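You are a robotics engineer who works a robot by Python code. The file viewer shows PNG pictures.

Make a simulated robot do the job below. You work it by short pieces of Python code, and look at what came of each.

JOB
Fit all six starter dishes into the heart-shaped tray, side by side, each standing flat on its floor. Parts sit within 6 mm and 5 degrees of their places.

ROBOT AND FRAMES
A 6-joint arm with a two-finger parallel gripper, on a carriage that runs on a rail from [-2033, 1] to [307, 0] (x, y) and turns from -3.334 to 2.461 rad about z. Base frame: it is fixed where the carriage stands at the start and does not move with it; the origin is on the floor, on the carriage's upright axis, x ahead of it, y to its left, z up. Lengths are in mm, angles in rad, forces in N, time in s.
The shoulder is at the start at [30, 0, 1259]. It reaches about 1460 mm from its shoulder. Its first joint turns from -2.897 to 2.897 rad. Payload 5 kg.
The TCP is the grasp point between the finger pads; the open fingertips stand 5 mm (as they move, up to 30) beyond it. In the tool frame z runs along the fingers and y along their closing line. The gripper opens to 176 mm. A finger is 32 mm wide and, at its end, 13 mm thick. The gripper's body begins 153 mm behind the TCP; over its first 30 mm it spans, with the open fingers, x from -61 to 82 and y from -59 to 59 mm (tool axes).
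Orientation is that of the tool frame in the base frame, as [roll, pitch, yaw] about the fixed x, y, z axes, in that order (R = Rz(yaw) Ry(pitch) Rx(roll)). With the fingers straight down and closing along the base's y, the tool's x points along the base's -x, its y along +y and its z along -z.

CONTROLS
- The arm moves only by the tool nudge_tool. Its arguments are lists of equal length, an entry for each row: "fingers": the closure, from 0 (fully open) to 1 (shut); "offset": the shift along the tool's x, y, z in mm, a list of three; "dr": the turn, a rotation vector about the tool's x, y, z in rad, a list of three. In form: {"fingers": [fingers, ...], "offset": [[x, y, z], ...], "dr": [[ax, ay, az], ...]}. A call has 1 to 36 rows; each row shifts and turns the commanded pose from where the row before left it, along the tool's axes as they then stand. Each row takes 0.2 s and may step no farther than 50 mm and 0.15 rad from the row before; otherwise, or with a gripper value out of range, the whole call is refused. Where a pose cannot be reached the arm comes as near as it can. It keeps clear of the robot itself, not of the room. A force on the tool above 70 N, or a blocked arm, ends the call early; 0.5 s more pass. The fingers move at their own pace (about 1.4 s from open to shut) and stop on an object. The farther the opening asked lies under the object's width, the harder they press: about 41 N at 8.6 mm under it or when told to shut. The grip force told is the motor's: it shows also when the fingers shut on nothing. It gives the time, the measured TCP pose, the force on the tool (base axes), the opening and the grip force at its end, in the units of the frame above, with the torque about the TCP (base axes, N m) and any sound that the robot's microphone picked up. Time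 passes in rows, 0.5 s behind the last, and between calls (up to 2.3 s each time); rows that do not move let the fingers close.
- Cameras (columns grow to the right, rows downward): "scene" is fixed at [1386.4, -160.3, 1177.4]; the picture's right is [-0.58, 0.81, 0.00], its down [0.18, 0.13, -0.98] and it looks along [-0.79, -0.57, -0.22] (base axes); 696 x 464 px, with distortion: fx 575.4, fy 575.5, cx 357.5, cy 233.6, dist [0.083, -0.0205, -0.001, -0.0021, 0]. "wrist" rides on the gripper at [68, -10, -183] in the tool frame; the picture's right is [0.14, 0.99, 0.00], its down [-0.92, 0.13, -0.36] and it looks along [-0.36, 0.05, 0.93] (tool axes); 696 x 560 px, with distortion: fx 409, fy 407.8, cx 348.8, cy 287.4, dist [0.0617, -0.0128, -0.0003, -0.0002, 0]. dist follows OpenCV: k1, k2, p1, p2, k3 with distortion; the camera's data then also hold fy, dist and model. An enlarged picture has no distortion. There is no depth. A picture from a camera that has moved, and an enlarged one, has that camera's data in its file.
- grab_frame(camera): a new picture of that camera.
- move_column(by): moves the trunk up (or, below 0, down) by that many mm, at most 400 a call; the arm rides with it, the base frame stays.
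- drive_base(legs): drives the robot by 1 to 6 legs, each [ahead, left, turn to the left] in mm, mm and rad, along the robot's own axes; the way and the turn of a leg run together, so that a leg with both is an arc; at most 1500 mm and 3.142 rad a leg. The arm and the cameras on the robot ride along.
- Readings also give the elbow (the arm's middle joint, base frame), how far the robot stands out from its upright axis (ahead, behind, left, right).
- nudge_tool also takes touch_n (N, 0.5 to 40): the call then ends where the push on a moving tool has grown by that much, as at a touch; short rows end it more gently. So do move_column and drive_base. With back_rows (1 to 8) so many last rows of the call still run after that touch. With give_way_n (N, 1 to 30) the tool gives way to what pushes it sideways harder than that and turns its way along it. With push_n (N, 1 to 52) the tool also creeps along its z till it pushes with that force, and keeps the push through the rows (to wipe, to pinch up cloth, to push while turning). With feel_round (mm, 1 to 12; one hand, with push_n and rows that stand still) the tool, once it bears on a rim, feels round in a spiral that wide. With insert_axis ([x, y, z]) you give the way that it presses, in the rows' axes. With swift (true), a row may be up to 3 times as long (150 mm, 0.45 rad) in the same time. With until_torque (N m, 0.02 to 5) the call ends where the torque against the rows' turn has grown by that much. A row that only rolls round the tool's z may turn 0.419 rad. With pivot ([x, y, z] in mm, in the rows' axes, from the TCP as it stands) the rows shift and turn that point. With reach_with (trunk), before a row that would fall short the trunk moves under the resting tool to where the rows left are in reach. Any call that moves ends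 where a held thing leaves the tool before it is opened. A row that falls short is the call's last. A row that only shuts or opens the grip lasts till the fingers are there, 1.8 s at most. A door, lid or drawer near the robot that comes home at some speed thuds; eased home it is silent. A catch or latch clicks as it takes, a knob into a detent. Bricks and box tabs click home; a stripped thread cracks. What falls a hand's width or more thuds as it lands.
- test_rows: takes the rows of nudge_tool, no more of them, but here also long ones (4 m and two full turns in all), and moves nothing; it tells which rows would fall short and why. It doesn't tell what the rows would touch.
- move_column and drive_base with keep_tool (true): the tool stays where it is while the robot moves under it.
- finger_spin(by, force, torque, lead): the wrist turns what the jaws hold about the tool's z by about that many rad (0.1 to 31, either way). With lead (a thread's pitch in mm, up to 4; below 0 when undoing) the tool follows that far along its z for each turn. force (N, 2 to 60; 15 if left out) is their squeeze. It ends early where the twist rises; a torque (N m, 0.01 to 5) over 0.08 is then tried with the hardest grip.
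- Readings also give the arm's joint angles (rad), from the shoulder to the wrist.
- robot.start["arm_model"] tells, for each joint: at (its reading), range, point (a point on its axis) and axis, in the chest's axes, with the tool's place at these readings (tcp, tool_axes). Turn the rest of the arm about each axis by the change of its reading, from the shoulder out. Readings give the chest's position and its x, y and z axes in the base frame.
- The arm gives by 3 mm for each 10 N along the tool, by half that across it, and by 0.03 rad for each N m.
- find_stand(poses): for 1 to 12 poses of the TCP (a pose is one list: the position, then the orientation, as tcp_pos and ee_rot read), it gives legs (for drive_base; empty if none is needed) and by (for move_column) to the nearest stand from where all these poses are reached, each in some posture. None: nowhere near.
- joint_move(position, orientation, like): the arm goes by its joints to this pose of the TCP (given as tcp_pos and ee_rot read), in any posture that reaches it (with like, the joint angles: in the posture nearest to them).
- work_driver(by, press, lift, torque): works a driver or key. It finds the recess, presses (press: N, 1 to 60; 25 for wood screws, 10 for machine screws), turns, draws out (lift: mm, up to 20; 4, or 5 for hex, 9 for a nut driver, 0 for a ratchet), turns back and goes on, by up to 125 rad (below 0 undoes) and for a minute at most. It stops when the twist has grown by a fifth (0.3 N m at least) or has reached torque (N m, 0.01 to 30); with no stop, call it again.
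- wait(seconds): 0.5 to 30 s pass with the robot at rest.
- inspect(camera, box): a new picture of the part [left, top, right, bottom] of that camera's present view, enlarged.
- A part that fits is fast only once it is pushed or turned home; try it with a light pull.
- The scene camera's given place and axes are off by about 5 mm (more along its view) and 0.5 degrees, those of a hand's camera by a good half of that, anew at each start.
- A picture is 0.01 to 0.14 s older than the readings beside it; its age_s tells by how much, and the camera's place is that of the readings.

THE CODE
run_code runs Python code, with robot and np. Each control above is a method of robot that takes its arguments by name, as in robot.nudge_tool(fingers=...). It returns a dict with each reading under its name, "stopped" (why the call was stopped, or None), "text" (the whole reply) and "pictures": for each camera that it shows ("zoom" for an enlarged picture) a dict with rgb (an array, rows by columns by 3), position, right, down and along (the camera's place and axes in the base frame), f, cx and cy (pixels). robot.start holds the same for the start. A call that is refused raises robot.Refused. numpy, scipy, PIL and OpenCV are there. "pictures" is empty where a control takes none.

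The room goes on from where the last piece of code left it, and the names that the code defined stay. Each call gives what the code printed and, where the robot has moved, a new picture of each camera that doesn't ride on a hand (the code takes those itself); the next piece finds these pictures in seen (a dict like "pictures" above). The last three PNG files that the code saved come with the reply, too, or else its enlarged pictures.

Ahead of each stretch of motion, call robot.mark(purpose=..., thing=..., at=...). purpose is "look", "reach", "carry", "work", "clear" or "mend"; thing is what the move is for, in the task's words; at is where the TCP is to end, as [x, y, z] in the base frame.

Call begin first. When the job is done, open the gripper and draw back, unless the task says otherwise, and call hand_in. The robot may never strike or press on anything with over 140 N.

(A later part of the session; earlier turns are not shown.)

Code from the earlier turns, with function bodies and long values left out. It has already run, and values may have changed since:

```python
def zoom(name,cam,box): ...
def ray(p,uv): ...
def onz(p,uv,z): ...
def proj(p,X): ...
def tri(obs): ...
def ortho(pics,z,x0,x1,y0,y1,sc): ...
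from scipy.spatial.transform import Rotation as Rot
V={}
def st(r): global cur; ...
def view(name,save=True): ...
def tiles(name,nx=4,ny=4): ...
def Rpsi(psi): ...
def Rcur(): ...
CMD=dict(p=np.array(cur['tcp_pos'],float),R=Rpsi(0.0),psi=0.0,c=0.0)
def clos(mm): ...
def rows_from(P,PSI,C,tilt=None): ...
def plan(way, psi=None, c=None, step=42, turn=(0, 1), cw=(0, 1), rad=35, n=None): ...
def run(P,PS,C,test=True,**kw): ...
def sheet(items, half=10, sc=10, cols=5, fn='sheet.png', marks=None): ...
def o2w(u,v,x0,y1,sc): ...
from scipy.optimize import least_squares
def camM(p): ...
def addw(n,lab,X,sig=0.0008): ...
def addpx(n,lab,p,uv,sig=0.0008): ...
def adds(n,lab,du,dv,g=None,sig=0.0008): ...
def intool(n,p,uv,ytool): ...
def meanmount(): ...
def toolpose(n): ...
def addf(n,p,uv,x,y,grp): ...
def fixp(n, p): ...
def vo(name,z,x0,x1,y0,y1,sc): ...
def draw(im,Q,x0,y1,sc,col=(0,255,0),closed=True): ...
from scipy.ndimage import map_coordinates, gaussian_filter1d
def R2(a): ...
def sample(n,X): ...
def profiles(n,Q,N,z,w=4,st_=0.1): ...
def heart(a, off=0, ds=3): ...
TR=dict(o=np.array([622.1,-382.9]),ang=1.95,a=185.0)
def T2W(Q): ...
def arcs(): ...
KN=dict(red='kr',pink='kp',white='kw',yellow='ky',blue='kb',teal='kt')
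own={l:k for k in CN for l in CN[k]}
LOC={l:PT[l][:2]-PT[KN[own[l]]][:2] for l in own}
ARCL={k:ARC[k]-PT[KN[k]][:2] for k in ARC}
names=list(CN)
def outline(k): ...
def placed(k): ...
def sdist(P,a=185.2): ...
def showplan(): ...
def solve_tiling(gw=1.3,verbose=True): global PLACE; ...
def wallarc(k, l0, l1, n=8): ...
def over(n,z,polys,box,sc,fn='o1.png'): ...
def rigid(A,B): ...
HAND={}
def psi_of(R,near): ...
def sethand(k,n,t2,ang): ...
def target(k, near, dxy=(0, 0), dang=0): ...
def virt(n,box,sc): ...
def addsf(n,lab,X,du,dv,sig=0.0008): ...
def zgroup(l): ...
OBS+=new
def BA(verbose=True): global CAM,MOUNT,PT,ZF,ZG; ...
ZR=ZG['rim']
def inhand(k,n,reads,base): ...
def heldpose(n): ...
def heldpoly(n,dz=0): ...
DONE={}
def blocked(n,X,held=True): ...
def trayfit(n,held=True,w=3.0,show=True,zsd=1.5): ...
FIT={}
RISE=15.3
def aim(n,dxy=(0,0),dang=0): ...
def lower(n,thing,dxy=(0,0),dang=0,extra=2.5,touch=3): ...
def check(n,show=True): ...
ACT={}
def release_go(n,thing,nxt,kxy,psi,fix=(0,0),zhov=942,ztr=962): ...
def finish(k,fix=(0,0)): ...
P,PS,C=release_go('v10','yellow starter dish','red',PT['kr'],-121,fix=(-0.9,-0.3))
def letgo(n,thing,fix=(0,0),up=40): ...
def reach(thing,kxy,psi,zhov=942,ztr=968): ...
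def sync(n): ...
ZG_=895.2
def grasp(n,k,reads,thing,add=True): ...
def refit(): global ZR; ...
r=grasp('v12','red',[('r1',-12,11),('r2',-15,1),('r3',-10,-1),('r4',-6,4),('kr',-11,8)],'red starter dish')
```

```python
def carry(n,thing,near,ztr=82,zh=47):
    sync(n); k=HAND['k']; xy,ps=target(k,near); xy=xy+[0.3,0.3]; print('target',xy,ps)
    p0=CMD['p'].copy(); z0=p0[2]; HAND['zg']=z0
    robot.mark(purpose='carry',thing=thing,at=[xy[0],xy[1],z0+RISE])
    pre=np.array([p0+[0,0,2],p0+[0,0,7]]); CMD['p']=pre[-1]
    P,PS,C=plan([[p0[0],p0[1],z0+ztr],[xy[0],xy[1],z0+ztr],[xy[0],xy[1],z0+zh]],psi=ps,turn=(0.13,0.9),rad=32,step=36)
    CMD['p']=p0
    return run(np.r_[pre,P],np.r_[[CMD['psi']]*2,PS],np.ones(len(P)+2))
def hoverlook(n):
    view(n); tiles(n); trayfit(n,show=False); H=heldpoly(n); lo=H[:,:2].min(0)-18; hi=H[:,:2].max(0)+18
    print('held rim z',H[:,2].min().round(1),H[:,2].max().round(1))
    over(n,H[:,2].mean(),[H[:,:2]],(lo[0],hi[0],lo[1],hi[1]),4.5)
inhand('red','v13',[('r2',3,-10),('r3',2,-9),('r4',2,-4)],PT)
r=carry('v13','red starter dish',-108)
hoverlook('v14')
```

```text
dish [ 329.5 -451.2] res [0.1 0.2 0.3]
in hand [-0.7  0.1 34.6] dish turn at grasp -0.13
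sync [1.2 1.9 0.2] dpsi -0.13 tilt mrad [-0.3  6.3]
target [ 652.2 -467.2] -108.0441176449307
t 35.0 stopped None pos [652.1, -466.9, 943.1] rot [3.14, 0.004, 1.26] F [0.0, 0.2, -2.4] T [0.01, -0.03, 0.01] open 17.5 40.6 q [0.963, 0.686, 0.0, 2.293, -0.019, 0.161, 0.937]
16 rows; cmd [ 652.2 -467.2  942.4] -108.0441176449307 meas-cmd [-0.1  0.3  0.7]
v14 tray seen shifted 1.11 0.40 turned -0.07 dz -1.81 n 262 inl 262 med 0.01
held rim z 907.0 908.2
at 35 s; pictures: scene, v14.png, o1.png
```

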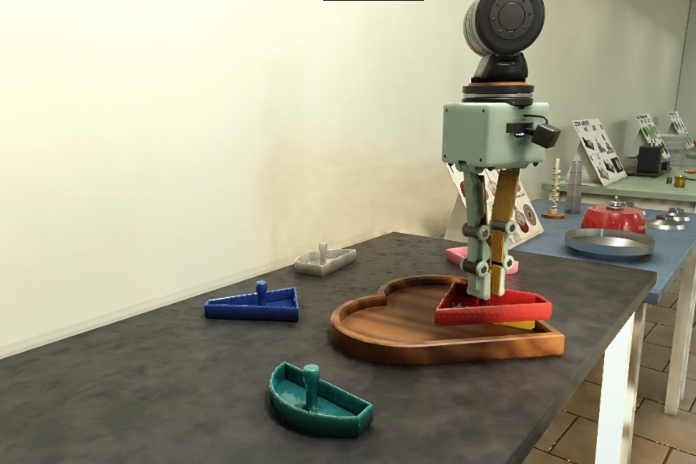

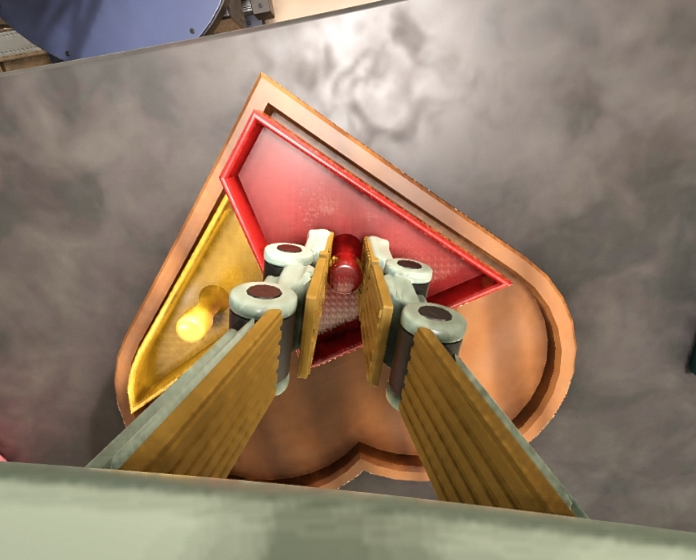

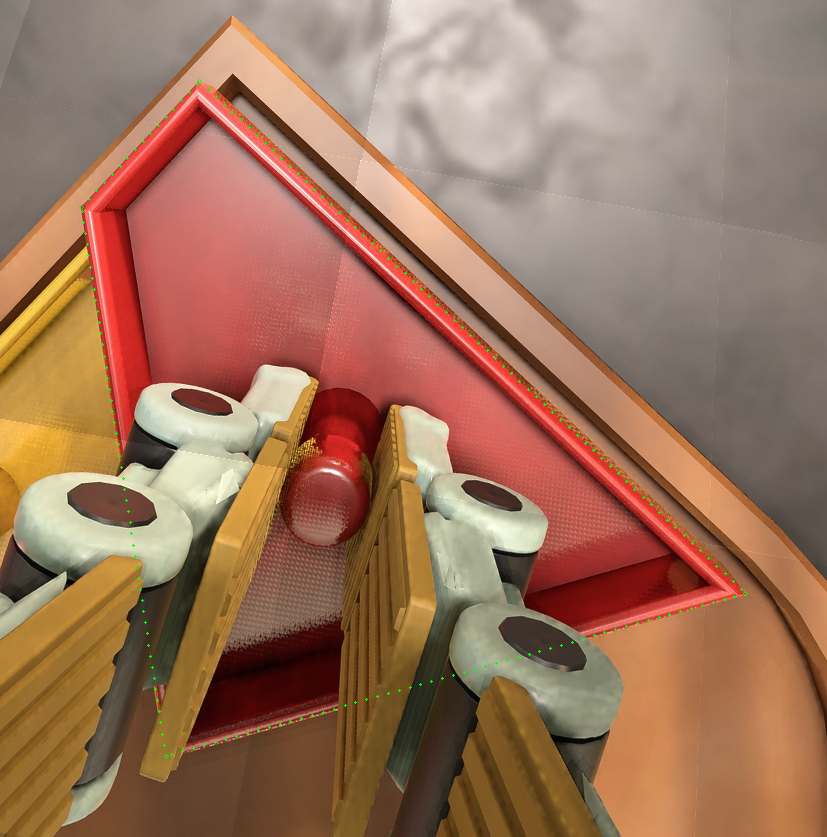

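```python
def run(P,PS,C,test=True,**kw):
    rows=rows_from(P,PS,C)
    if test:
        t=robot.test_rows(**rows)['text']
        if 'every row is in reach' not in t: print('NOT RUN',t); return None
    r=st(robot.nudge_tool(**rows,**kw))
    if r['stopped'] is None:
        CMD.update(p=np.array(P[-1],float),R=Rpsi(PS[-1]),psi=float(PS[-1]),c=float(C[-1]))
        print(len(P),'rows; meas-cmd',np.array(r['tcp_pos'])-CMD['p'])
    return r
r=lower('v14','red starter dish',extra=3)
view('v15',False); tiles('v15'); check('v15')
zoom('s15','scene',[420,260,580,366])
```

```text
sync [-0.5  0.9  1.2] dpsi 0.15 tilt mrad [-0.7 -2.4]
correction [ 1.2 -0.8] dpsi -0.22
z 943.6196504807732 -> 910.7371278611405 15 rows
t 37.9 stopped stopped in row 12: the force on the tool changed by as much as was asked; the commanded pose now lies on the row's line, as far along as the tool got pos [652.8, -468.0, 913.0] rot [-3.139, 0.001, 1.259] F [0.4, -0.2, -1.2] T [0.01, -0.08, 0.05] open 17.5 40.2 q [0.962, 0.744, 0.0, 2.288, -0.033, 0.112, 0.953]
v15 tray seen shifted -0.17 0.75 turned 0.06 dz -1.13 n 258 inl 257 med 0.01
red off its place by [ 0.79 -0.67] deg 0.15 rim z 876.6 rise 15.8
s15 4.35 times; it has an f, cx and cy of its own (460, 696, 3) 2505.0 -267.6 -114.2
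at 38 s; pictures: scene, o1.png, s15.png
```

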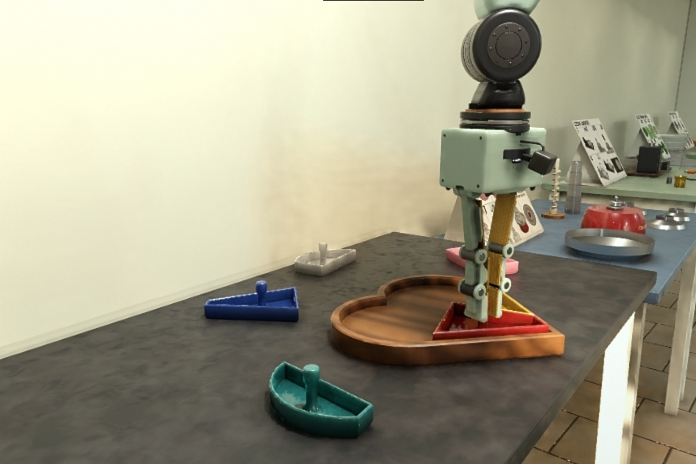

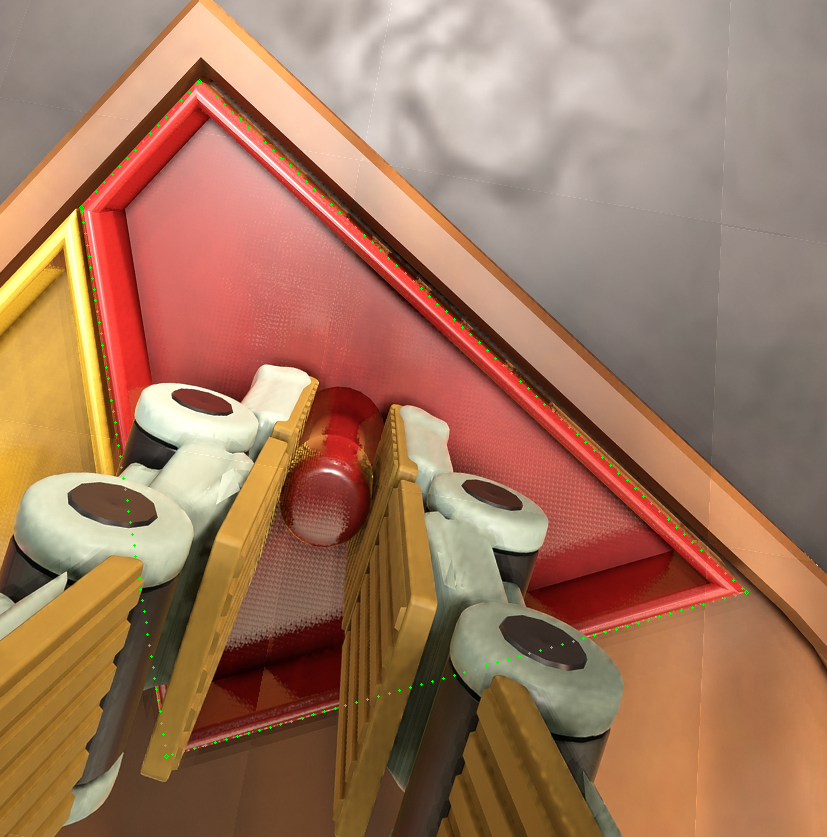

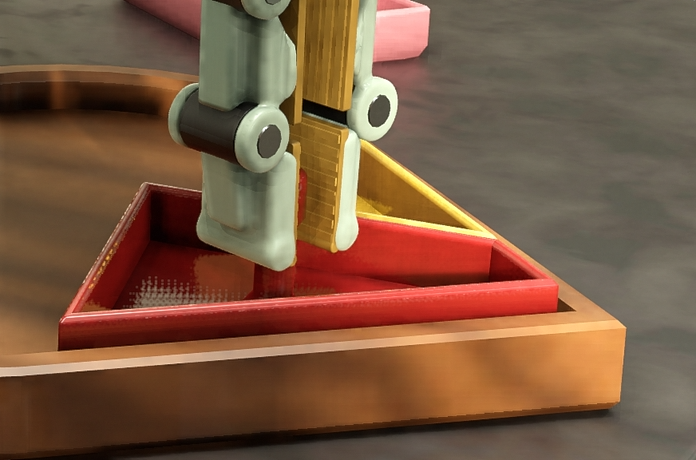

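```python
def lookplaced(n,box=(450,795,-700,-370),sc=3.4):
    trayfit(n,False,show=False)
    over(n,876.3,[FIT[n]['app'](placed(k)) for k in DONE],box,sc)
r=letgo('v15','red starter dish',fix=(-0.2,0.7))
view('v16',False); tiles('v16')
if r['stopped'] is None:
    r=reach('blue starter dish',PT['kb'],-50)
    view('v17'); tiles('v17')
    lookplaced('v16',(455,765,-585,-370),3.6)
    sheet([('v17',l,*PT[l]) for l in('b1','b2','b3','b4','kb')],half=12)
```

```text
sync [-0.1  0.6 -0.3] dpsi 0.28 tilt mrad [-2.9  0.2]
t 40.0 stopped None pos [653.7, -467.5, 951.0] rot [-3.14, 0.003, 1.259] F [-0.5, -0.1, -1.2] T [0.01, 0.03, 0.03] open 44.1 0.2 q [0.962, 0.672, 0.0, 2.288, -0.023, 0.18, 0.942]
6 rows; meas-cmd [ 1.2 -0.8 -1.7]
t 42.7 stopped None pos [745.2, -816.8, 940.6] rot [3.139, 0.001, 2.269] F [0.0, 0.0, -0.9] T [0.08, 0.02, -0.02] open 44.1 0.0 q [1.098, 0.974, 0.0, 1.417, 0.003, 0.75, -0.229]
11 rows; meas-cmd [-0.8 -3.4 -1.4]
v16 tray seen shifted 2.15 0.67 turned 0.04 dz -1.92 n 220 inl 218 med 0.01
at 43 s; pictures: scene, v17.png, o1.png, sheet.png
```

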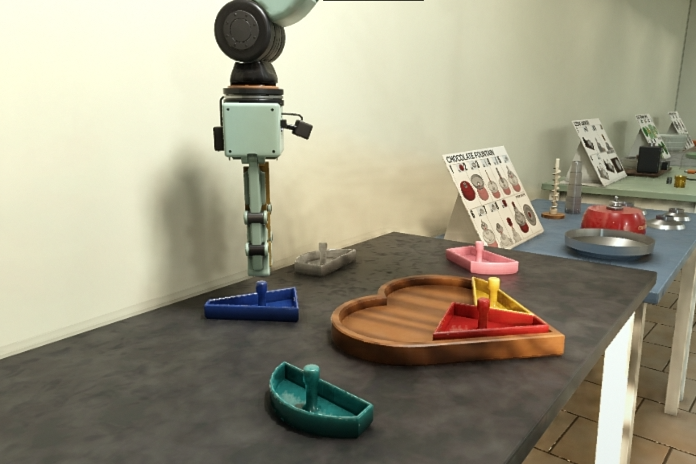

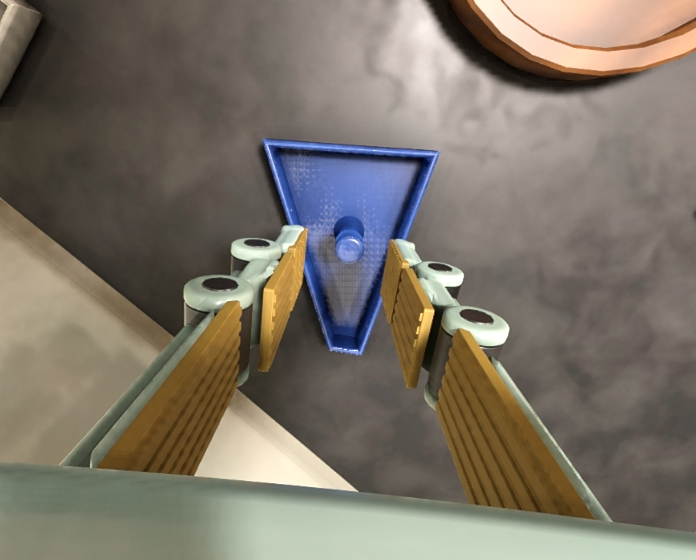

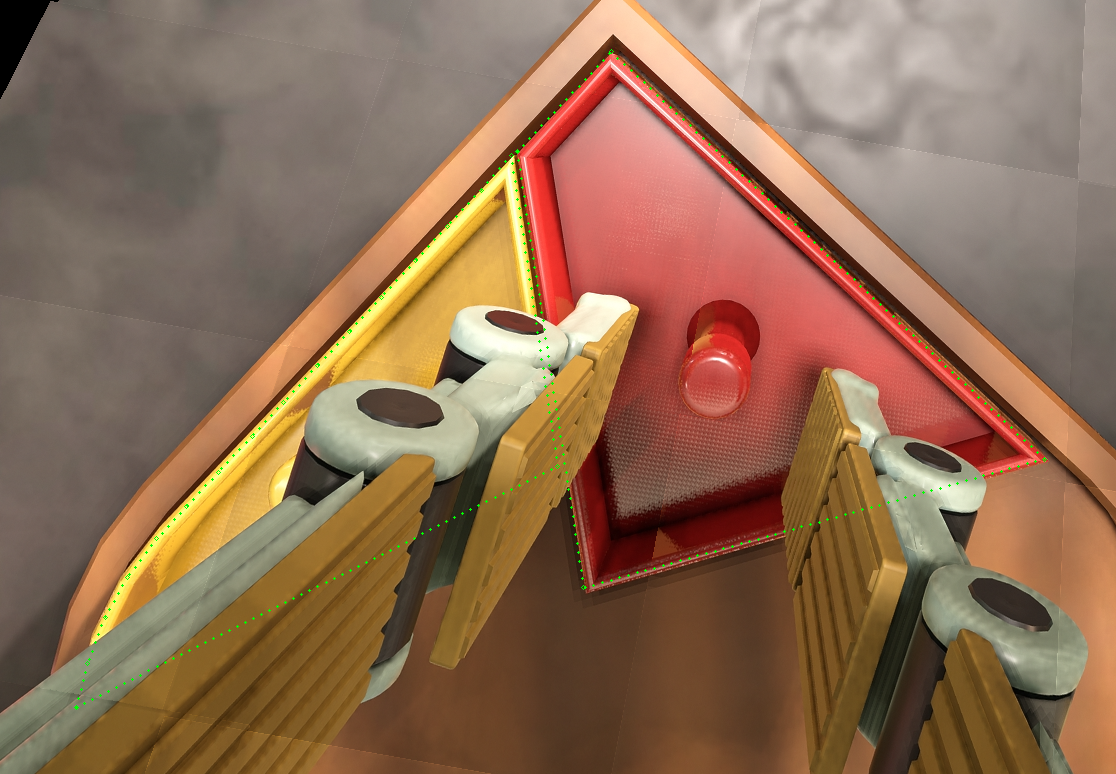

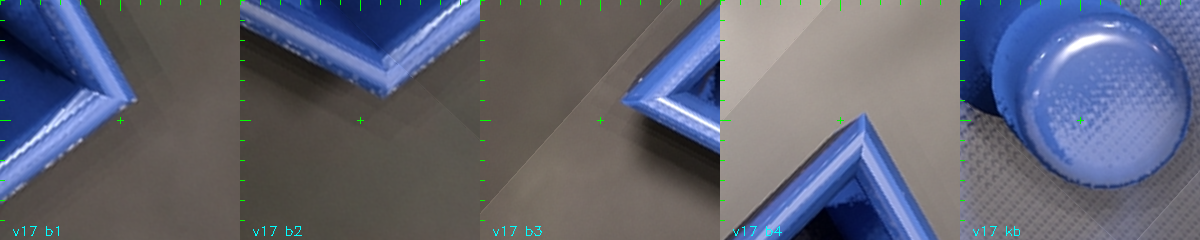

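```python
r=grasp('v17','blue',[('b1',17,-20),('b2',27,-23),('b3',20,-18),('b4',23,-6),('kb',25,-17)],'blue starter dish')
view('v18'); tiles('v18')
VS=1.0
refit(); solve_tiling()
sheet([('v18',l,*PT[l]) for l in('b1','b2','b3','b4')],half=12,cols=4)
```

```text
sync [ 1.3 -0.9 -1.9] dpsi 0.03 tilt mrad [2.7 3. ]
t 44.8 stopped None pos [747.5, -813.4, 895.5] rot [-3.137, 0.0, 2.268] F [-0.4, 0.5, 0.4] T [0.08, 0.07, -0.09] open 17.6 40.6 q [1.093, 1.021, 0.0, 1.424, -0.009, 0.696, -0.213]
6 rows; meas-cmd [-1.  -1.7  0.3]
mount [ 1.4  1.3 -1.4  1.2  4.2  0.6] sd [0.4 0.4 1.  1.3 1.2 1.3] z {'knob': 889.0, 'rim': 860.5, 'ttop': 868.9} tips [29.3  5.1]
s0 [ 1.3  1.   0.7 -0.1 -1.  -3.7]; v0 [-0.2  0.9 -1.  -0.4 -0.2 -0.4]; v1 [-0.6 -0.4 -0.4 -0.2 -0.  -0.1]; v12 [ 0.5 -0.9  0.8  0.1  0.1  0.4]; v17 [-2.2 -0.3 -1.4  0.1 -0.2  0.1]; v2 [ 0.7 -0.8  0.6  0.5  0.1 -0.2]; v3 [ 0.8  0.2 -0.6 -0.   0.2  0.1]; v5 [0.2 0.9 4.6 0.2 0.  0.5]; v6 [-0.2  0.1  0.2 -0.1  0.  -0.1]
rms 0.5797851373410291
bad ('v5', 'b3') [-0.4 -5.9]
bad ('v17', 'b2') [-2.2 -0.6]
gap [2.14]
[('y1', 1.9), ('y2', 2.1), ('b3', 2.2), ('r1', 2.2), ('pA', 2.3), ('b4', 1.9), ('t2', 2.1), ('t3', 2.2), ('pA', 1.9), ('pB', 2.2), ('w1', 2.5), ('w3', 2.3), ('w1', 2.1), ('w2', 2.3), ('b3', 2.2), ('b2', 1.9), ('t1', 2.1), ('t2', 2.0)]
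[('r2', 1.7), ('r3', 1.0), ('r4', 1.7), ('pC', 1.7), ('pD', 0.8), ('w2', 1.9), ('w3', 1.3), ('y1', 1.1), ('y3', 1.1), ('b1', 1.4), ('b2', 1.4), ('t1', 1.4), ('t3', 1.6)]
red [ 27.35 -86.5   11.12] world [ 651.84 -468.2 ] turn 13.11
pink [  37.82 -216.34 -138.87] world [ 666.81 -597.6 ] turn -136.88
white [ 110.05 -194.03   96.15] world [ 738.22 -572.79] turn 98.14
yellow [ -75.3  -111.05  -97.02] world [ 550.1 -496.3] turn -95.03
blue [ -68.86 -182.15 -127.83] world [ 559.01 -567.14] turn -125.84
teal [ -76.57 -248.42  -89.38] world [ 553.6  -633.63] turn -87.39
at 45 s; pictures: scene, v18.png, sheet.png
```

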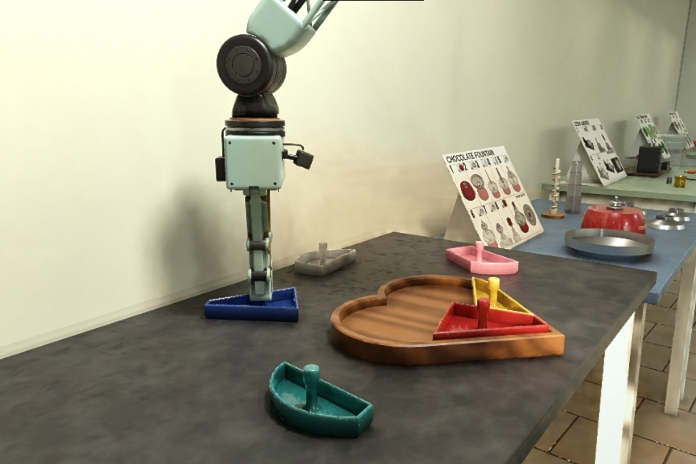

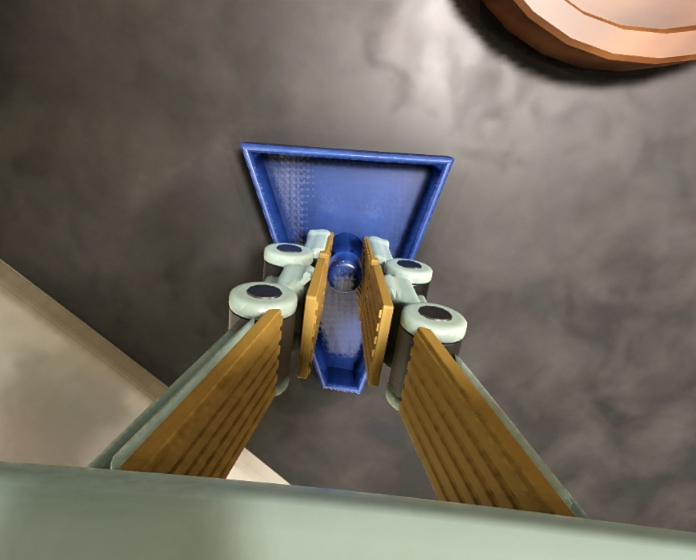

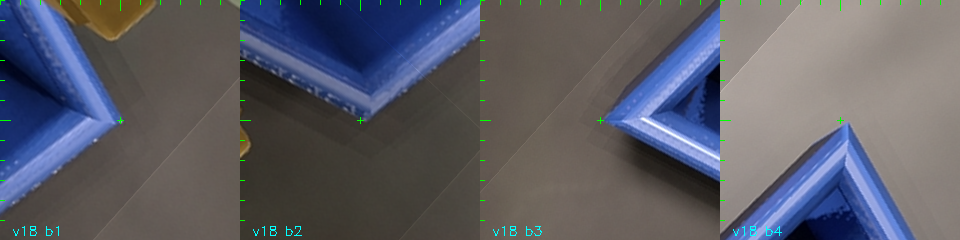

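```python
base=dict(PT)
OBS[:]=[o for o in OBS if o[:2] not in [('v5','b3'),('v2','b1'),('v2','b3'),('v1','b3'),('v5','b1')]]
m0=MOUNT.copy(); refit(); solve_tiling()
m1=MOUNT.copy(); MOUNT=m0
inhand('blue','v18',[('b1',-4,4),('b2',7,1),('b3',4,2),('b4',7,3)],base)
HAND['mount']=m0
r=carry('v18','blue starter dish',-176)
hoverlook('v19')
```

```text
mount [ 1.3  1.1 -1.4  0.4  4.6  0.8] sd [0.4 0.4 1.  1.3 1.3 1.3] z {'knob': 889.2, 'rim': 860.7, 'ttop': 869.1} tips [29.3  5.1]
s0 [ 1.   1.   0.8  0.  -0.6 -3.8]; v0 [-0.2  0.8 -0.8 -0.3 -0.2 -0.5]; v1 [-0.6 -0.4 -0.4 -0.  -0.1  0.1]; v12 [ 0.5 -0.8  0.7  0.1  0.1  0.4]; v17 [-2.  -0.3 -1.8  0.1 -0.2  0.2]; v2 [ 0.7 -0.8  0.5  0.7 -0.1 -0.2]; v3 [ 0.8  0.2 -0.5 -0.   0.2  0.1]; v5 [ 0.1  0.8  4.7 -0.3  0.4  0.4]; v6 [-0.1  0.2  0.2 -0.1  0.  -0.1]
rms 0.34125014868535997
gap [2.19]
[('y1', 2.0), ('y2', 2.2), ('b3', 2.1), ('r1', 2.2), ('pA', 2.4), ('b4', 2.1), ('t2', 2.2), ('t3', 2.2), ('pA', 1.9), ('pB', 2.3), ('w1', 2.5), ('w3', 2.5), ('w1', 2.2), ('w2', 2.4), ('b3', 2.1), ('b2', 2.0), ('t1', 2.1), ('t2', 2.1)]
[('r2', 1.8), ('r3', 1.0), ('r4', 1.7), ('pC', 1.7), ('pD', 0.8), ('w2', 2.0), ('w3', 1.4), ('y1', 1.1), ('y3', 1.1), ('b1', 1.3), ('b2', 1.4), ('t1', 1.4), ('t3', 1.6)]
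red [ 27.4  -86.48  11.13] world [ 651.89 -468.18] turn 13.12
pink [  37.86 -216.34 -138.85] world [ 666.85 -597.59] turn -136.86
white [ 110.24 -194.04   96.19] world [ 738.41 -572.79] turn 98.18
yellow [ -75.28 -110.96  -97.01] world [ 550.12 -496.21] turn -95.02
blue [ -68.93 -182.13 -127.8 ] world [ 558.93 -567.11] turn -125.81
teal [ -76.55 -248.43  -89.31] world [ 553.62 -633.64] turn -87.32
dish [ 747.  -813.5] res [0.7 0.4 0.3 0.2]
in hand [-0.4 -0.2 34.7] dish turn at grasp -0.11
sync [-1.4 -1.2  0.2] dpsi -0.08 tilt mrad [-5.2 -3.3]
target [ 559.6 -567. ] -175.75355754559672
t 50.1 stopped None pos [560.7, -565.9, 943.2] rot [-3.141, 0.002, 0.074] F [-0.3, 0.6, -2.4] T [-0.03, -0.04, 0.01] open 17.6 41.2 q [1.182, 0.71, 0.0, 2.194, -0.007, 0.239, 1.894]
24 rows; meas-cmd [1.1 1.1 0.8]
v19 tray seen shifted 0.67 0.53 turned -0.05 dz -2.07 n 92 inl 92 med 0.11
held rim z 907.0 907.9
at 50 s; pictures: scene, v19.png, o1.png
```

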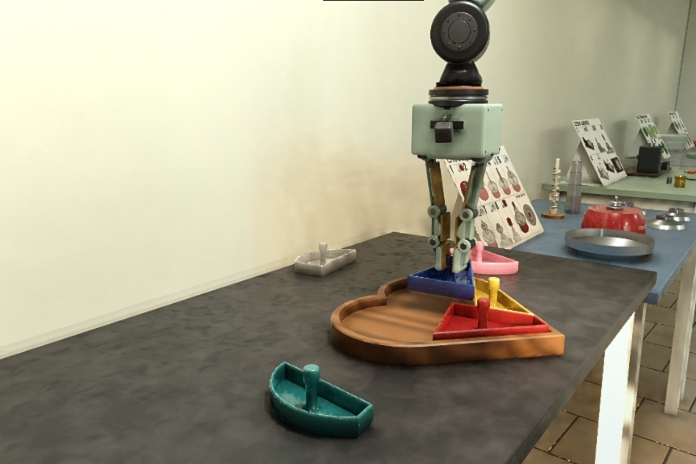

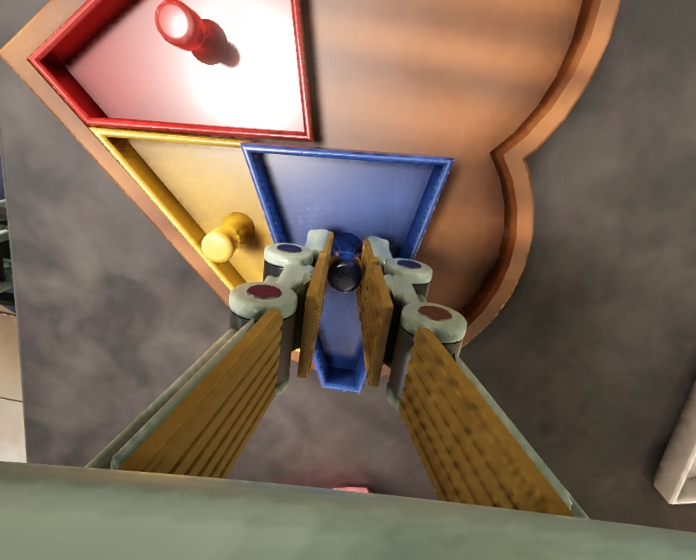

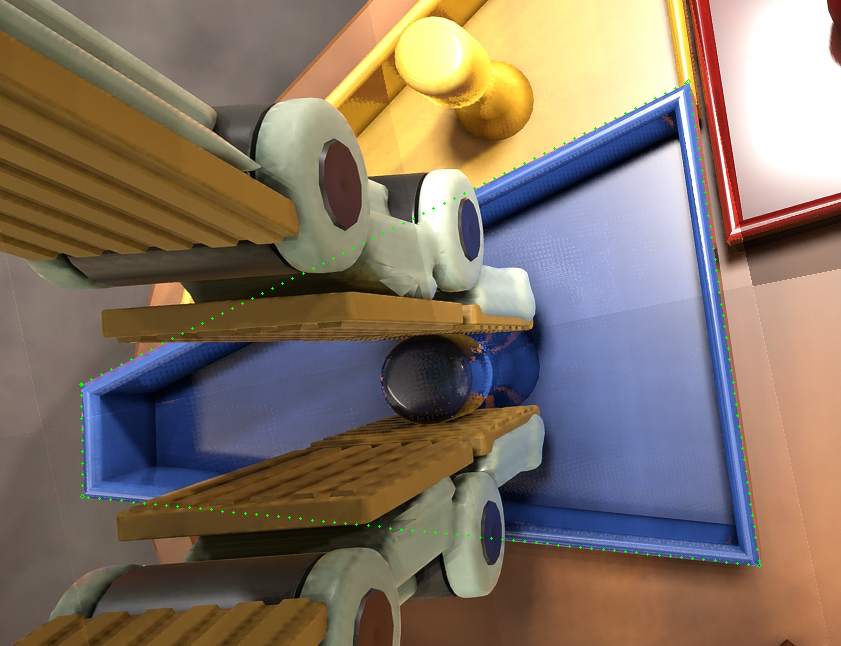

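```python
def trayfit(n,held=True,w=3.0,show=True,zsd=1.5,oo=11.35):
    zt=ZG['ttop']; o=fixp(n,V[n]['full'])['position']; x=np.zeros(4); QQ=[];NN=[];SS=[]
    for off,sg in((2.4,1),(oo,-1)):
        Q0,N0=heart(185.0,off,2.0); Qb,_=heart(185.0,0,2.0); u=(np.abs(Qb[:,0])-Qb[:,1])/2**.5; Q0=Q0-0.4*N0*(u>186)[:,None]
        keep=(np.linalg.norm(Qb,axis=1)>4)&(np.linalg.norm(Qb-[0,-262],axis=1)>off+6)
        QQ.append(T2W(Q0[keep])); NN.append(N0[keep]@R2(TR['ang']).T); SS.append(np.full(keep.sum(),sg))
    Q0=np.vstack(QQ);N0=np.vstack(NN);SG=np.concatenate(SS); c=o[:2]
    def app(x,Q): return ((Q-c)@R2(x[2]).T+x[:2])*(1+x[3]/(o[2]-zt))+c
    for it,ww in enumerate((w,1.2,0.7,0.6)):
        Q=app(x,Q0); s_,pr=profiles(n,Q,N0,zt,w=ww+0.6)
        g=SG[:,None]*np.gradient(gaussian_filter1d(np.log(np.nan_to_num(pr[...,1:].sum(2),nan=1)+5),2.5,axis=1),axis=1); g[:,:6]=0; g[:,-6:]=0
        j=g.argmax(1); d=s_[j]; ok=(~blocked(n,np.c_[Q,np.full(len(Q),zt)],held))&(g.max(1)>0.008)&~np.isnan(pr).any((1,2))
        E=Q+d[:,None]*N0; sd=np.where(SG>0,0.3,1.2 if it==0 else 0.45)
        f=lambda x:np.r_[(((app(x,Q0)-E)*N0).sum(1)/sd)[ok],x[3]/zsd]
        x=least_squares(f,x,loss='cauchy').x
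    res=f(x)[:-1]*sd[ok]; s2=SG[ok]
    print(n,'tray seen shifted %.2f %.2f turned %.2f dz %.2f'%tuple(x),'n',(s2>0).sum(),(s2<0).sum(),'med in/out %.2f %.2f'%(np.median(res[s2>0]),np.median(res[s2<0])),'mad %.2f'%np.median(np.abs(res)))
    FIT[n]=dict(x=x,c=c,app=lambda Q,x=x:app(x,np.asarray(Q,float)),rig=lambda Q,x=x:(np.asarray(Q,float)-c)@R2(x[2]).T+x[:2]+c)
    return x
D0=dict(DONE); DONE.clear(); trayfit('v9',False); DONE.update(D0)
trayfit('v19')
over('v19',876.5,[FIT['v19']['app'](placed(k)) for k in names],(455,765,-700,-370),3.6)
F=FIT['v19']
def pc(k,l): return T2W(R2(PLACE[k][2])@LOC[l]+PLACE[k][:2])
sheet([('v19',l,*F['app'](pc(own[l],l)),876.5) for l in('r1','r2','r3','y1')],half=12,cols=4)
```

```text
v9 tray seen shifted -0.02 0.86 turned 0.00 dz -0.26 n 211 208 med in/out 0.01 -0.11 mad 0.10
v19 tray seen shifted 0.60 1.10 turned -0.03 dz 0.21 n 106 172 med in/out 0.08 -0.06 mad 0.10
at 50 s; pictures: o1.png, sheet.png
```

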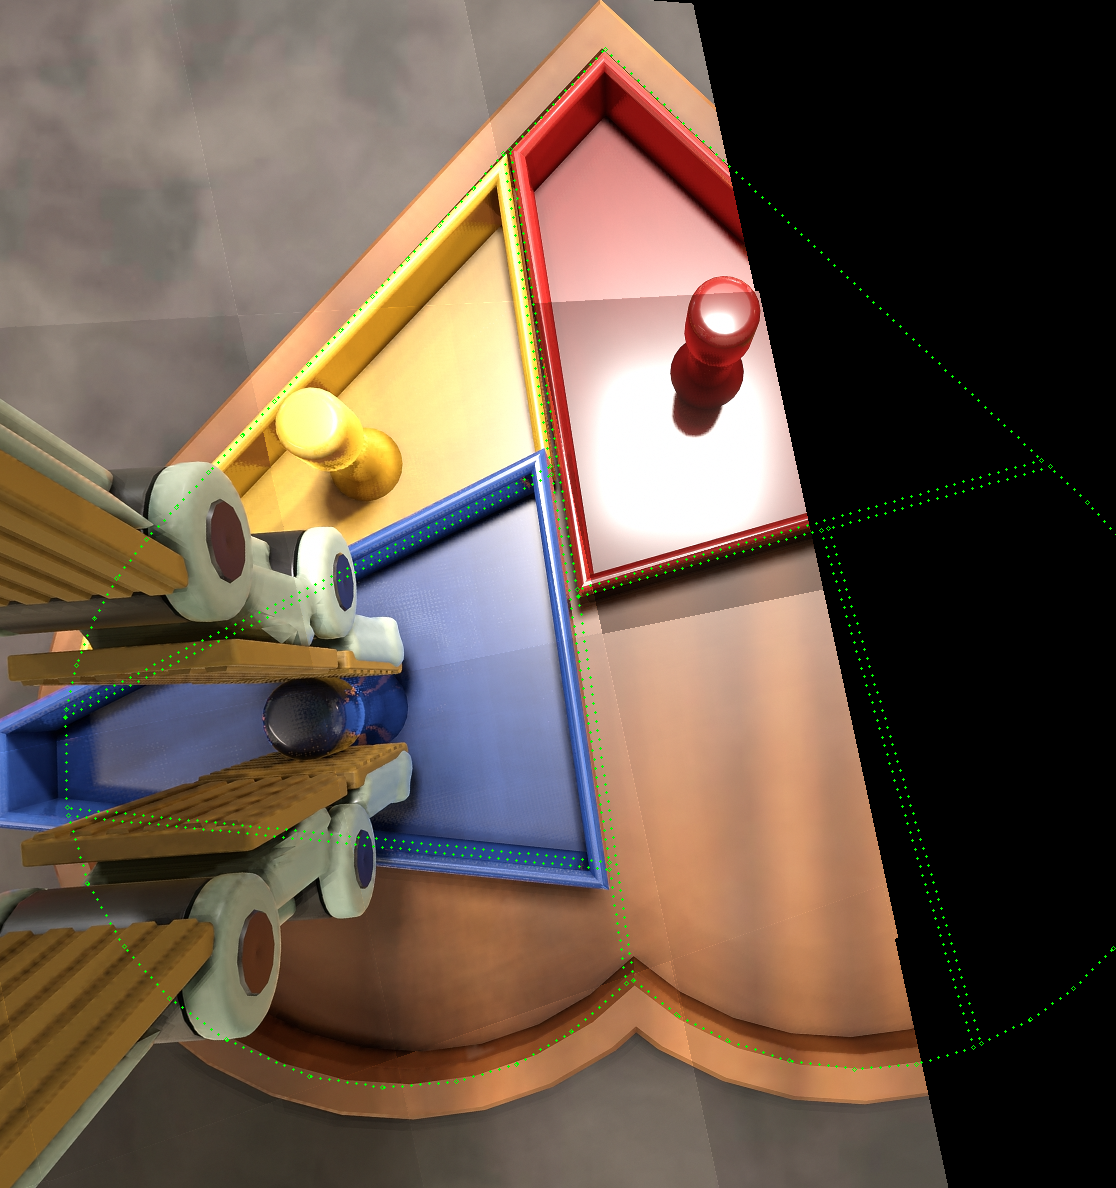

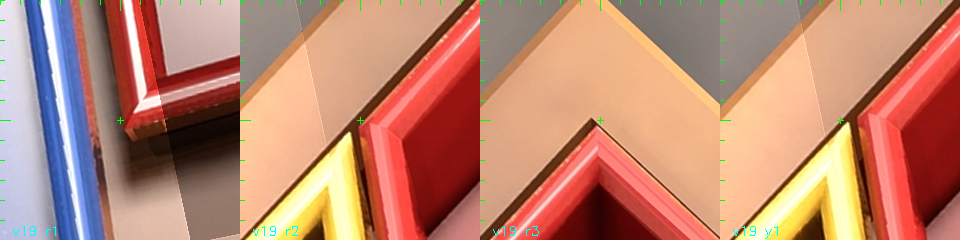

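```python
r=lower('v19','blue starter dish',extra=3)
view('v20',False); tiles('v20'); check('v20')
zoom('s20','scene',[390,255,570,375])
```

```text
sync [0.8 1.4 0.2] dpsi -0.08 tilt mrad [-1.7  0.2]
correction [-0.5 -0.5] dpsi 0.05
z 942.5953948135242 -> 910.734452268418 14 rows
t 53.0 stopped stopped in row 12: the force on the tool changed by as much as was asked; the commanded pose now lies on the row's line, as far along as the tool got pos [559.5, -565.7, 912.7] rot [3.138, -0.002, 0.072] F [0.5, -0.3, -1.6] T [-0.04, -0.01, 0.0] open 17.6 40.7 q [1.183, 0.759, 0.0, 2.199, 0.005, 0.178, 1.878]
v20 tray seen shifted 2.40 0.62 turned -0.05 dz 0.63 n 97 164 med in/out 0.09 -0.10 mad 0.11
blue off its place by [0.02 0.24] deg -0.03 rim z 877.8 rise 17.1
s20 3.85 times; it has an f, cx and cy of its own (460, 696, 3) 2213.5 -119.8 -81.9
at 53 s; pictures: scene, o1.png, s20.png
```

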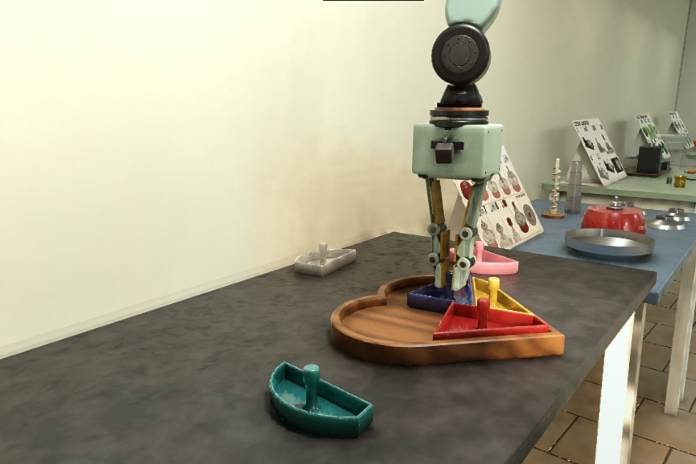

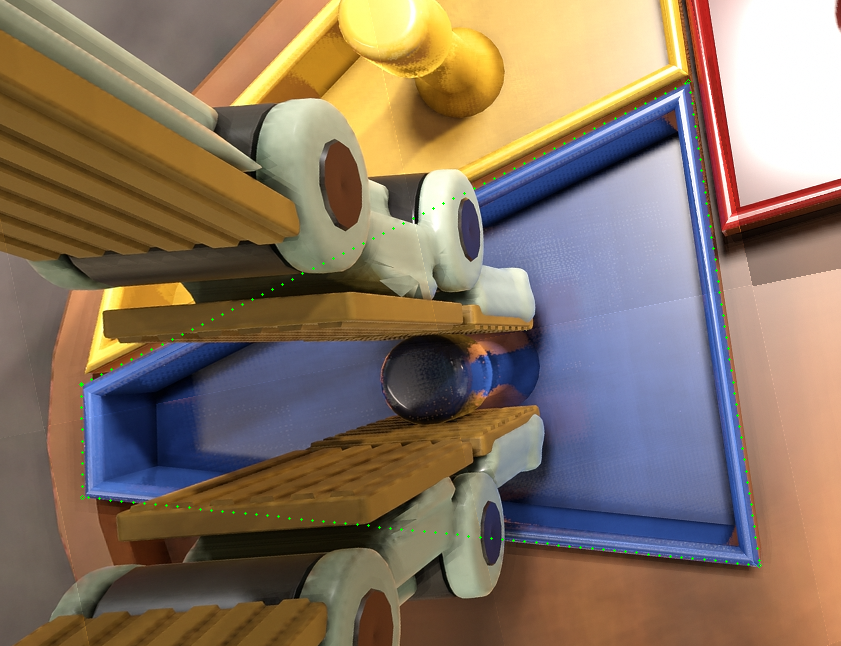

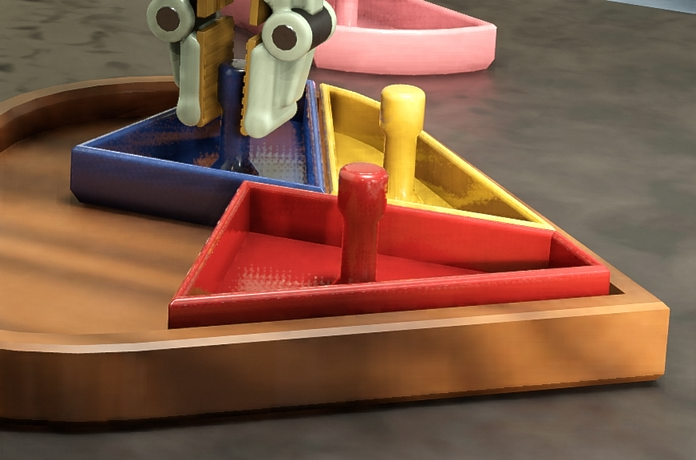

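```python
r=letgo('v20','blue starter dish')
view('v21',False); tiles('v21')
if r['stopped'] is None:
    r=reach('teal starter dish',PT['kt'],-112)
    view('v22'); tiles('v22')
    lookplaced('v21',(455,700,-700,-400),3.4)
    sheet([('v22',l,*PT[l]) for l in('t1','t2','t3','kt')],half=12,cols=4)
```

```text
sync [ 2.1 -0.5 -0.4] dpsi -0.06 tilt mrad [ 3.7 -4.3]
t 54.7 stopped None pos [558.2, -568.1, 952.4] rot [3.133, -0.003, 0.073] F [-0.3, -0.2, -0.1] T [0.08, 0.01, 0.02] open 43.9 0.0 q [1.185, 0.693, 0.0, 2.199, 0.003, 0.241, 1.878]
4 rows; meas-cmd [-3.4 -1.9  0.1]
t 57.7 stopped None pos [932.7, -545.0, 942.0] rot [-3.141, 0.0, 1.189] F [0.9, 0.2, 0.2] T [0.03, 0.07, 0.03] open 43.9 0.1 q [0.733, 0.862, 0.0, 1.71, 0.002, 0.567, 1.218]
12 rows; meas-cmd [-3.4  0.7  0. ]
v21 tray seen shifted -0.27 -0.78 turned -0.00 dz 0.86 n 101 164 med in/out 0.07 -0.05 mad 0.10
at 58 s; pictures: scene, v22.png, o1.png, sheet.png
```

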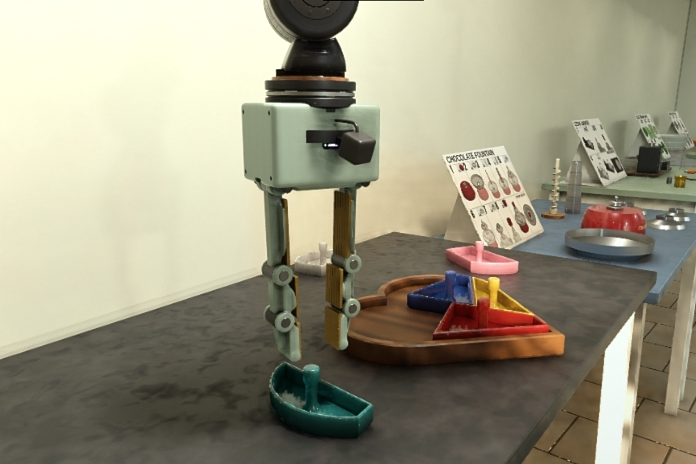

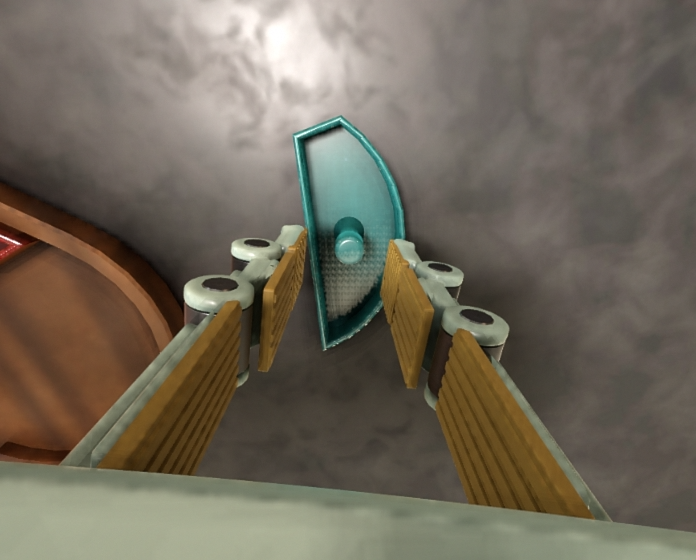

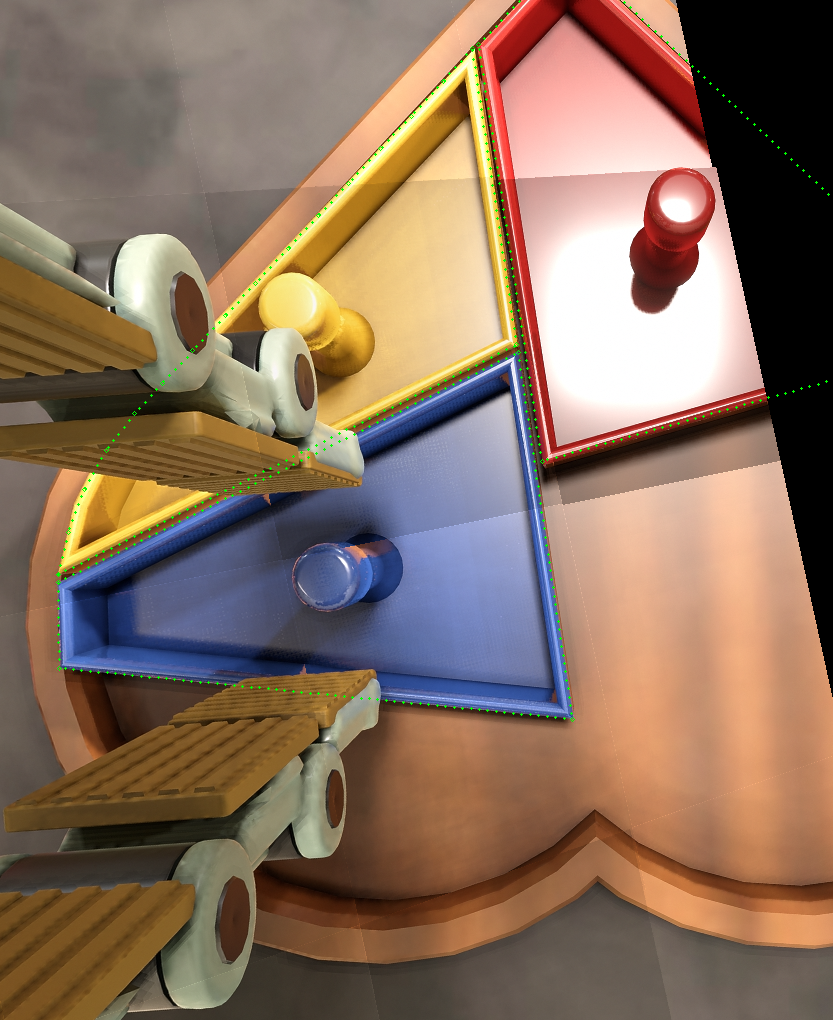

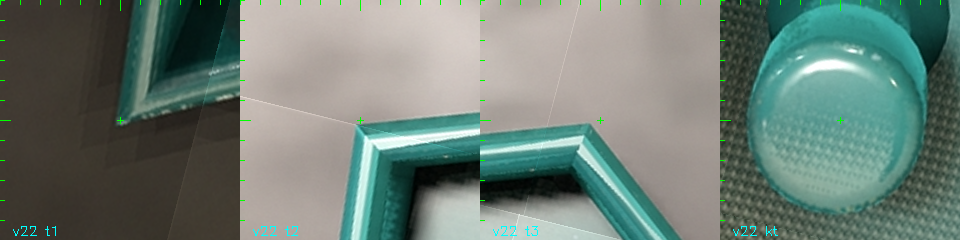

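```python
r=grasp('v22','teal',[('t1',-3,6),('t2',-3,5),('t3',-10,3),('kt',-5,7)],'teal starter dish')
view('v23'); tiles('v23')
refit()
over('v22',ZR,[outline('teal')+PT['kt'][:2]],(880,990,-640,-460),5)
sheet([('v23',l,*PT[l]) for l in('t1','t2','t3')],half=12,cols=3)
```

```text
sync [-3.   0.5  0.2] dpsi 0.11 tilt mrad [ 1.4 -0.6]
t 60.1 stopped None pos [937.5, -548.4, 896.2] rot [-3.141, 0.0, 1.188] F [-1.1, -1.0, -0.2] T [0.02, -0.03, -0.01] open 17.7 40.7 q [0.733, 0.923, 0.0, 1.7, 0.002, 0.518, 1.218]
6 rows; meas-cmd [ 1.9 -2.   1. ]
mount [ 1.3  1.1 -1.4  0.4  4.5  0.9] sd [0.4 0.4 1.  1.3 1.2 1.2] z {'knob': 889.4, 'rim': 860.9, 'ttop': 869.3} tips [29.4  5.1]
s0 [ 0.9  0.7  1.2 -0.1 -0.5 -3.9]; v0 [-0.2  0.9 -0.8 -0.4 -0.2 -0.5]; v1 [-0.6 -0.4 -0.5 -0.  -0.   0.1]; v12 [ 0.5 -0.7  0.7  0.1  0.1  0.4]; v17 [-2.  -0.3 -1.8  0.1 -0.2  0.2]; v2 [ 0.7 -0.8  0.4  0.7 -0.1 -0.2]; v22 [ 0.1 -0.3  0.   0.1 -0.1  0.3]; v3 [ 0.8  0.1 -0.5  0.   0.2  0. ]; v5 [-0.   0.8  4.7 -0.2  0.4  0.2]; v6 [-0.2  0.1  0.1 -0.1  0.  -0.1]
rms 0.36802736982476286
at 60 s; pictures: scene, v23.png, o1.png, sheet.png
```

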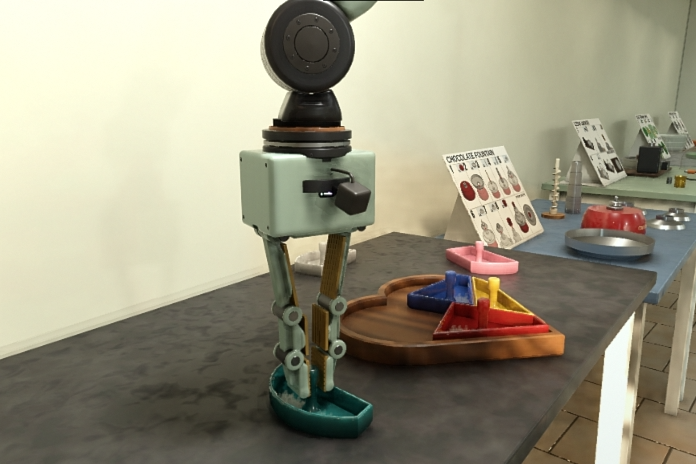

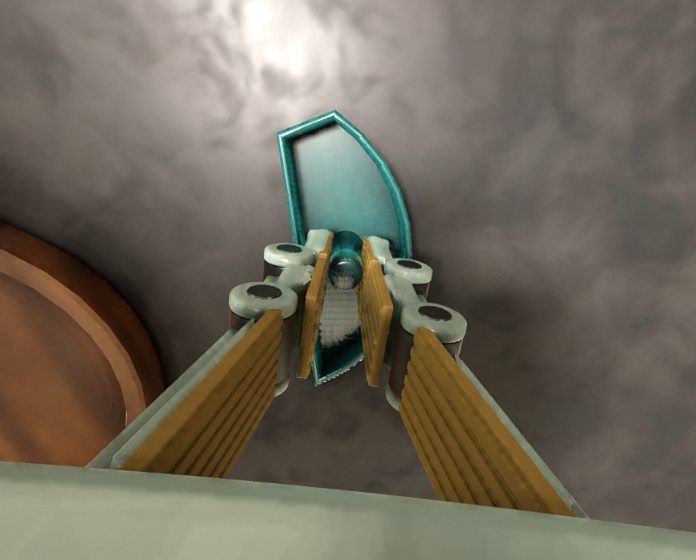

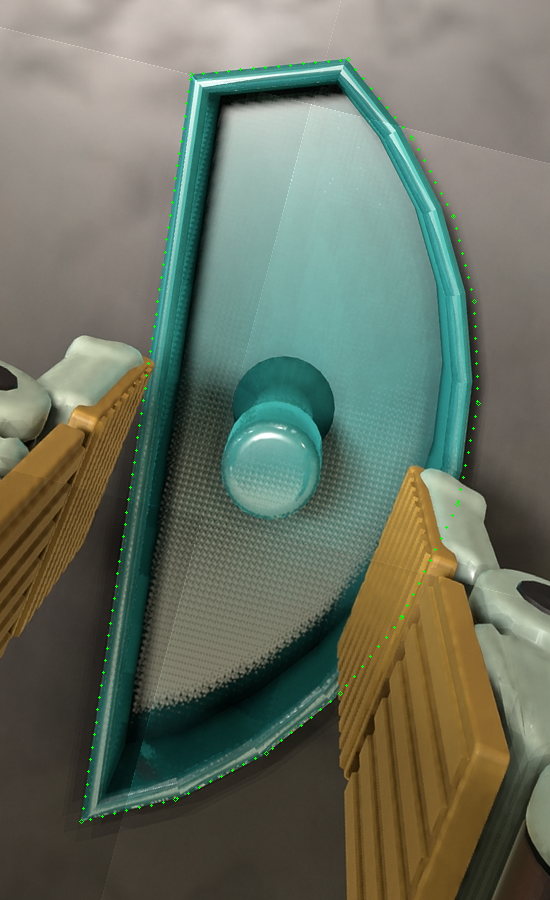

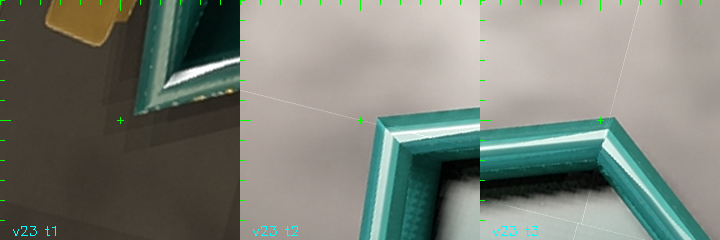

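```python
ARCL['teal']=np.array([o2w(u,v,880,-460,5) for u,v in[(399,128),(437,205),(463,292),(471,383),(461,472),(335,696),(265,752),(178,798)]])-PT['kt'][:2]
solve_tiling()
print(sdist(ARCL['teal']@R2(PLACE['teal'][2]).T+PLACE['teal'][:2]))
inhand('teal','v23',[('t1',14,-5),('t2',17,-2),('t3',12,-3)],PT)
r=carry('v23','teal starter dish',-199)
hoverlook('v24')
```

```text
gap [2.4]
[('y1', 2.2), ('y2', 2.4), ('b3', 2.3), ('r1', 2.4), ('pA', 2.6), ('b4', 2.3), ('t2', 2.3), ('t3', 2.3), ('pA', 2.1), ('pB', 2.4), ('w1', 2.8), ('w3', 2.7), ('w1', 2.3), ('w2', 2.6), ('b3', 2.4), ('b2', 2.3), ('t1', 2.3), ('t2', 2.4)]
[('r2', 1.7), ('r3', 1.0), ('r4', 1.6), ('pC', 1.7), ('pD', 0.7), ('w2', 1.9), ('w3', 1.3), ('y1', 1.2), ('y3', 1.2), ('b1', 1.2), ('b2', 1.4), ('t1', 1.3), ('t3', 1.2)]
red [ 27.35 -86.41  11.15] world [ 651.83 -468.11] turn 13.14
pink [  37.9  -216.38 -138.81] world [ 666.89 -597.63] turn -136.82
white [ 110.26 -193.88   96.26] world [ 738.42 -572.63] turn 98.25
yellow [ -75.44 -111.39  -96.94] world [ 549.98 -496.64] turn -94.95
blue [ -69.02 -182.81 -127.76] world [ 558.87 -567.8 ] turn -125.77
teal [ -76.65 -249.24  -89.31] world [ 553.55 -634.45] turn -87.32
[1.6 1.7 1.4 1.2 0.9 1.1 1.1 0.8]
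dish [ 937.3 -545.6] res [0.2 0.3 0.3]
in hand [ 1.1 -0.  34.8] dish turn at grasp -0.03
sync [ 1.2 -0.3  0.8] dpsi -0.08 tilt mrad [1.2 1.3]
target [ 552.8 -633.8] -199.26656215860288
t 64.2 stopped None pos [551.2, -634.9, 942.8] rot [-3.141, 0.001, -0.337] F [-0.4, 0.8, -1.9] T [-0.07, -0.01, 0.0] open 17.7 40.6 q [1.232, 0.747, 0.0, 2.058, 0.0, 0.337, 2.244]
18 rows; meas-cmd [-1.6 -1.1 -0.2]
v24 tray seen shifted 0.98 1.16 turned 0.04 dz 0.18 n 46 108 med in/out 0.04 -0.01 mad 0.12
held rim z 908.1 908.2
at 64 s; pictures: scene, v24.png, o1.png
```

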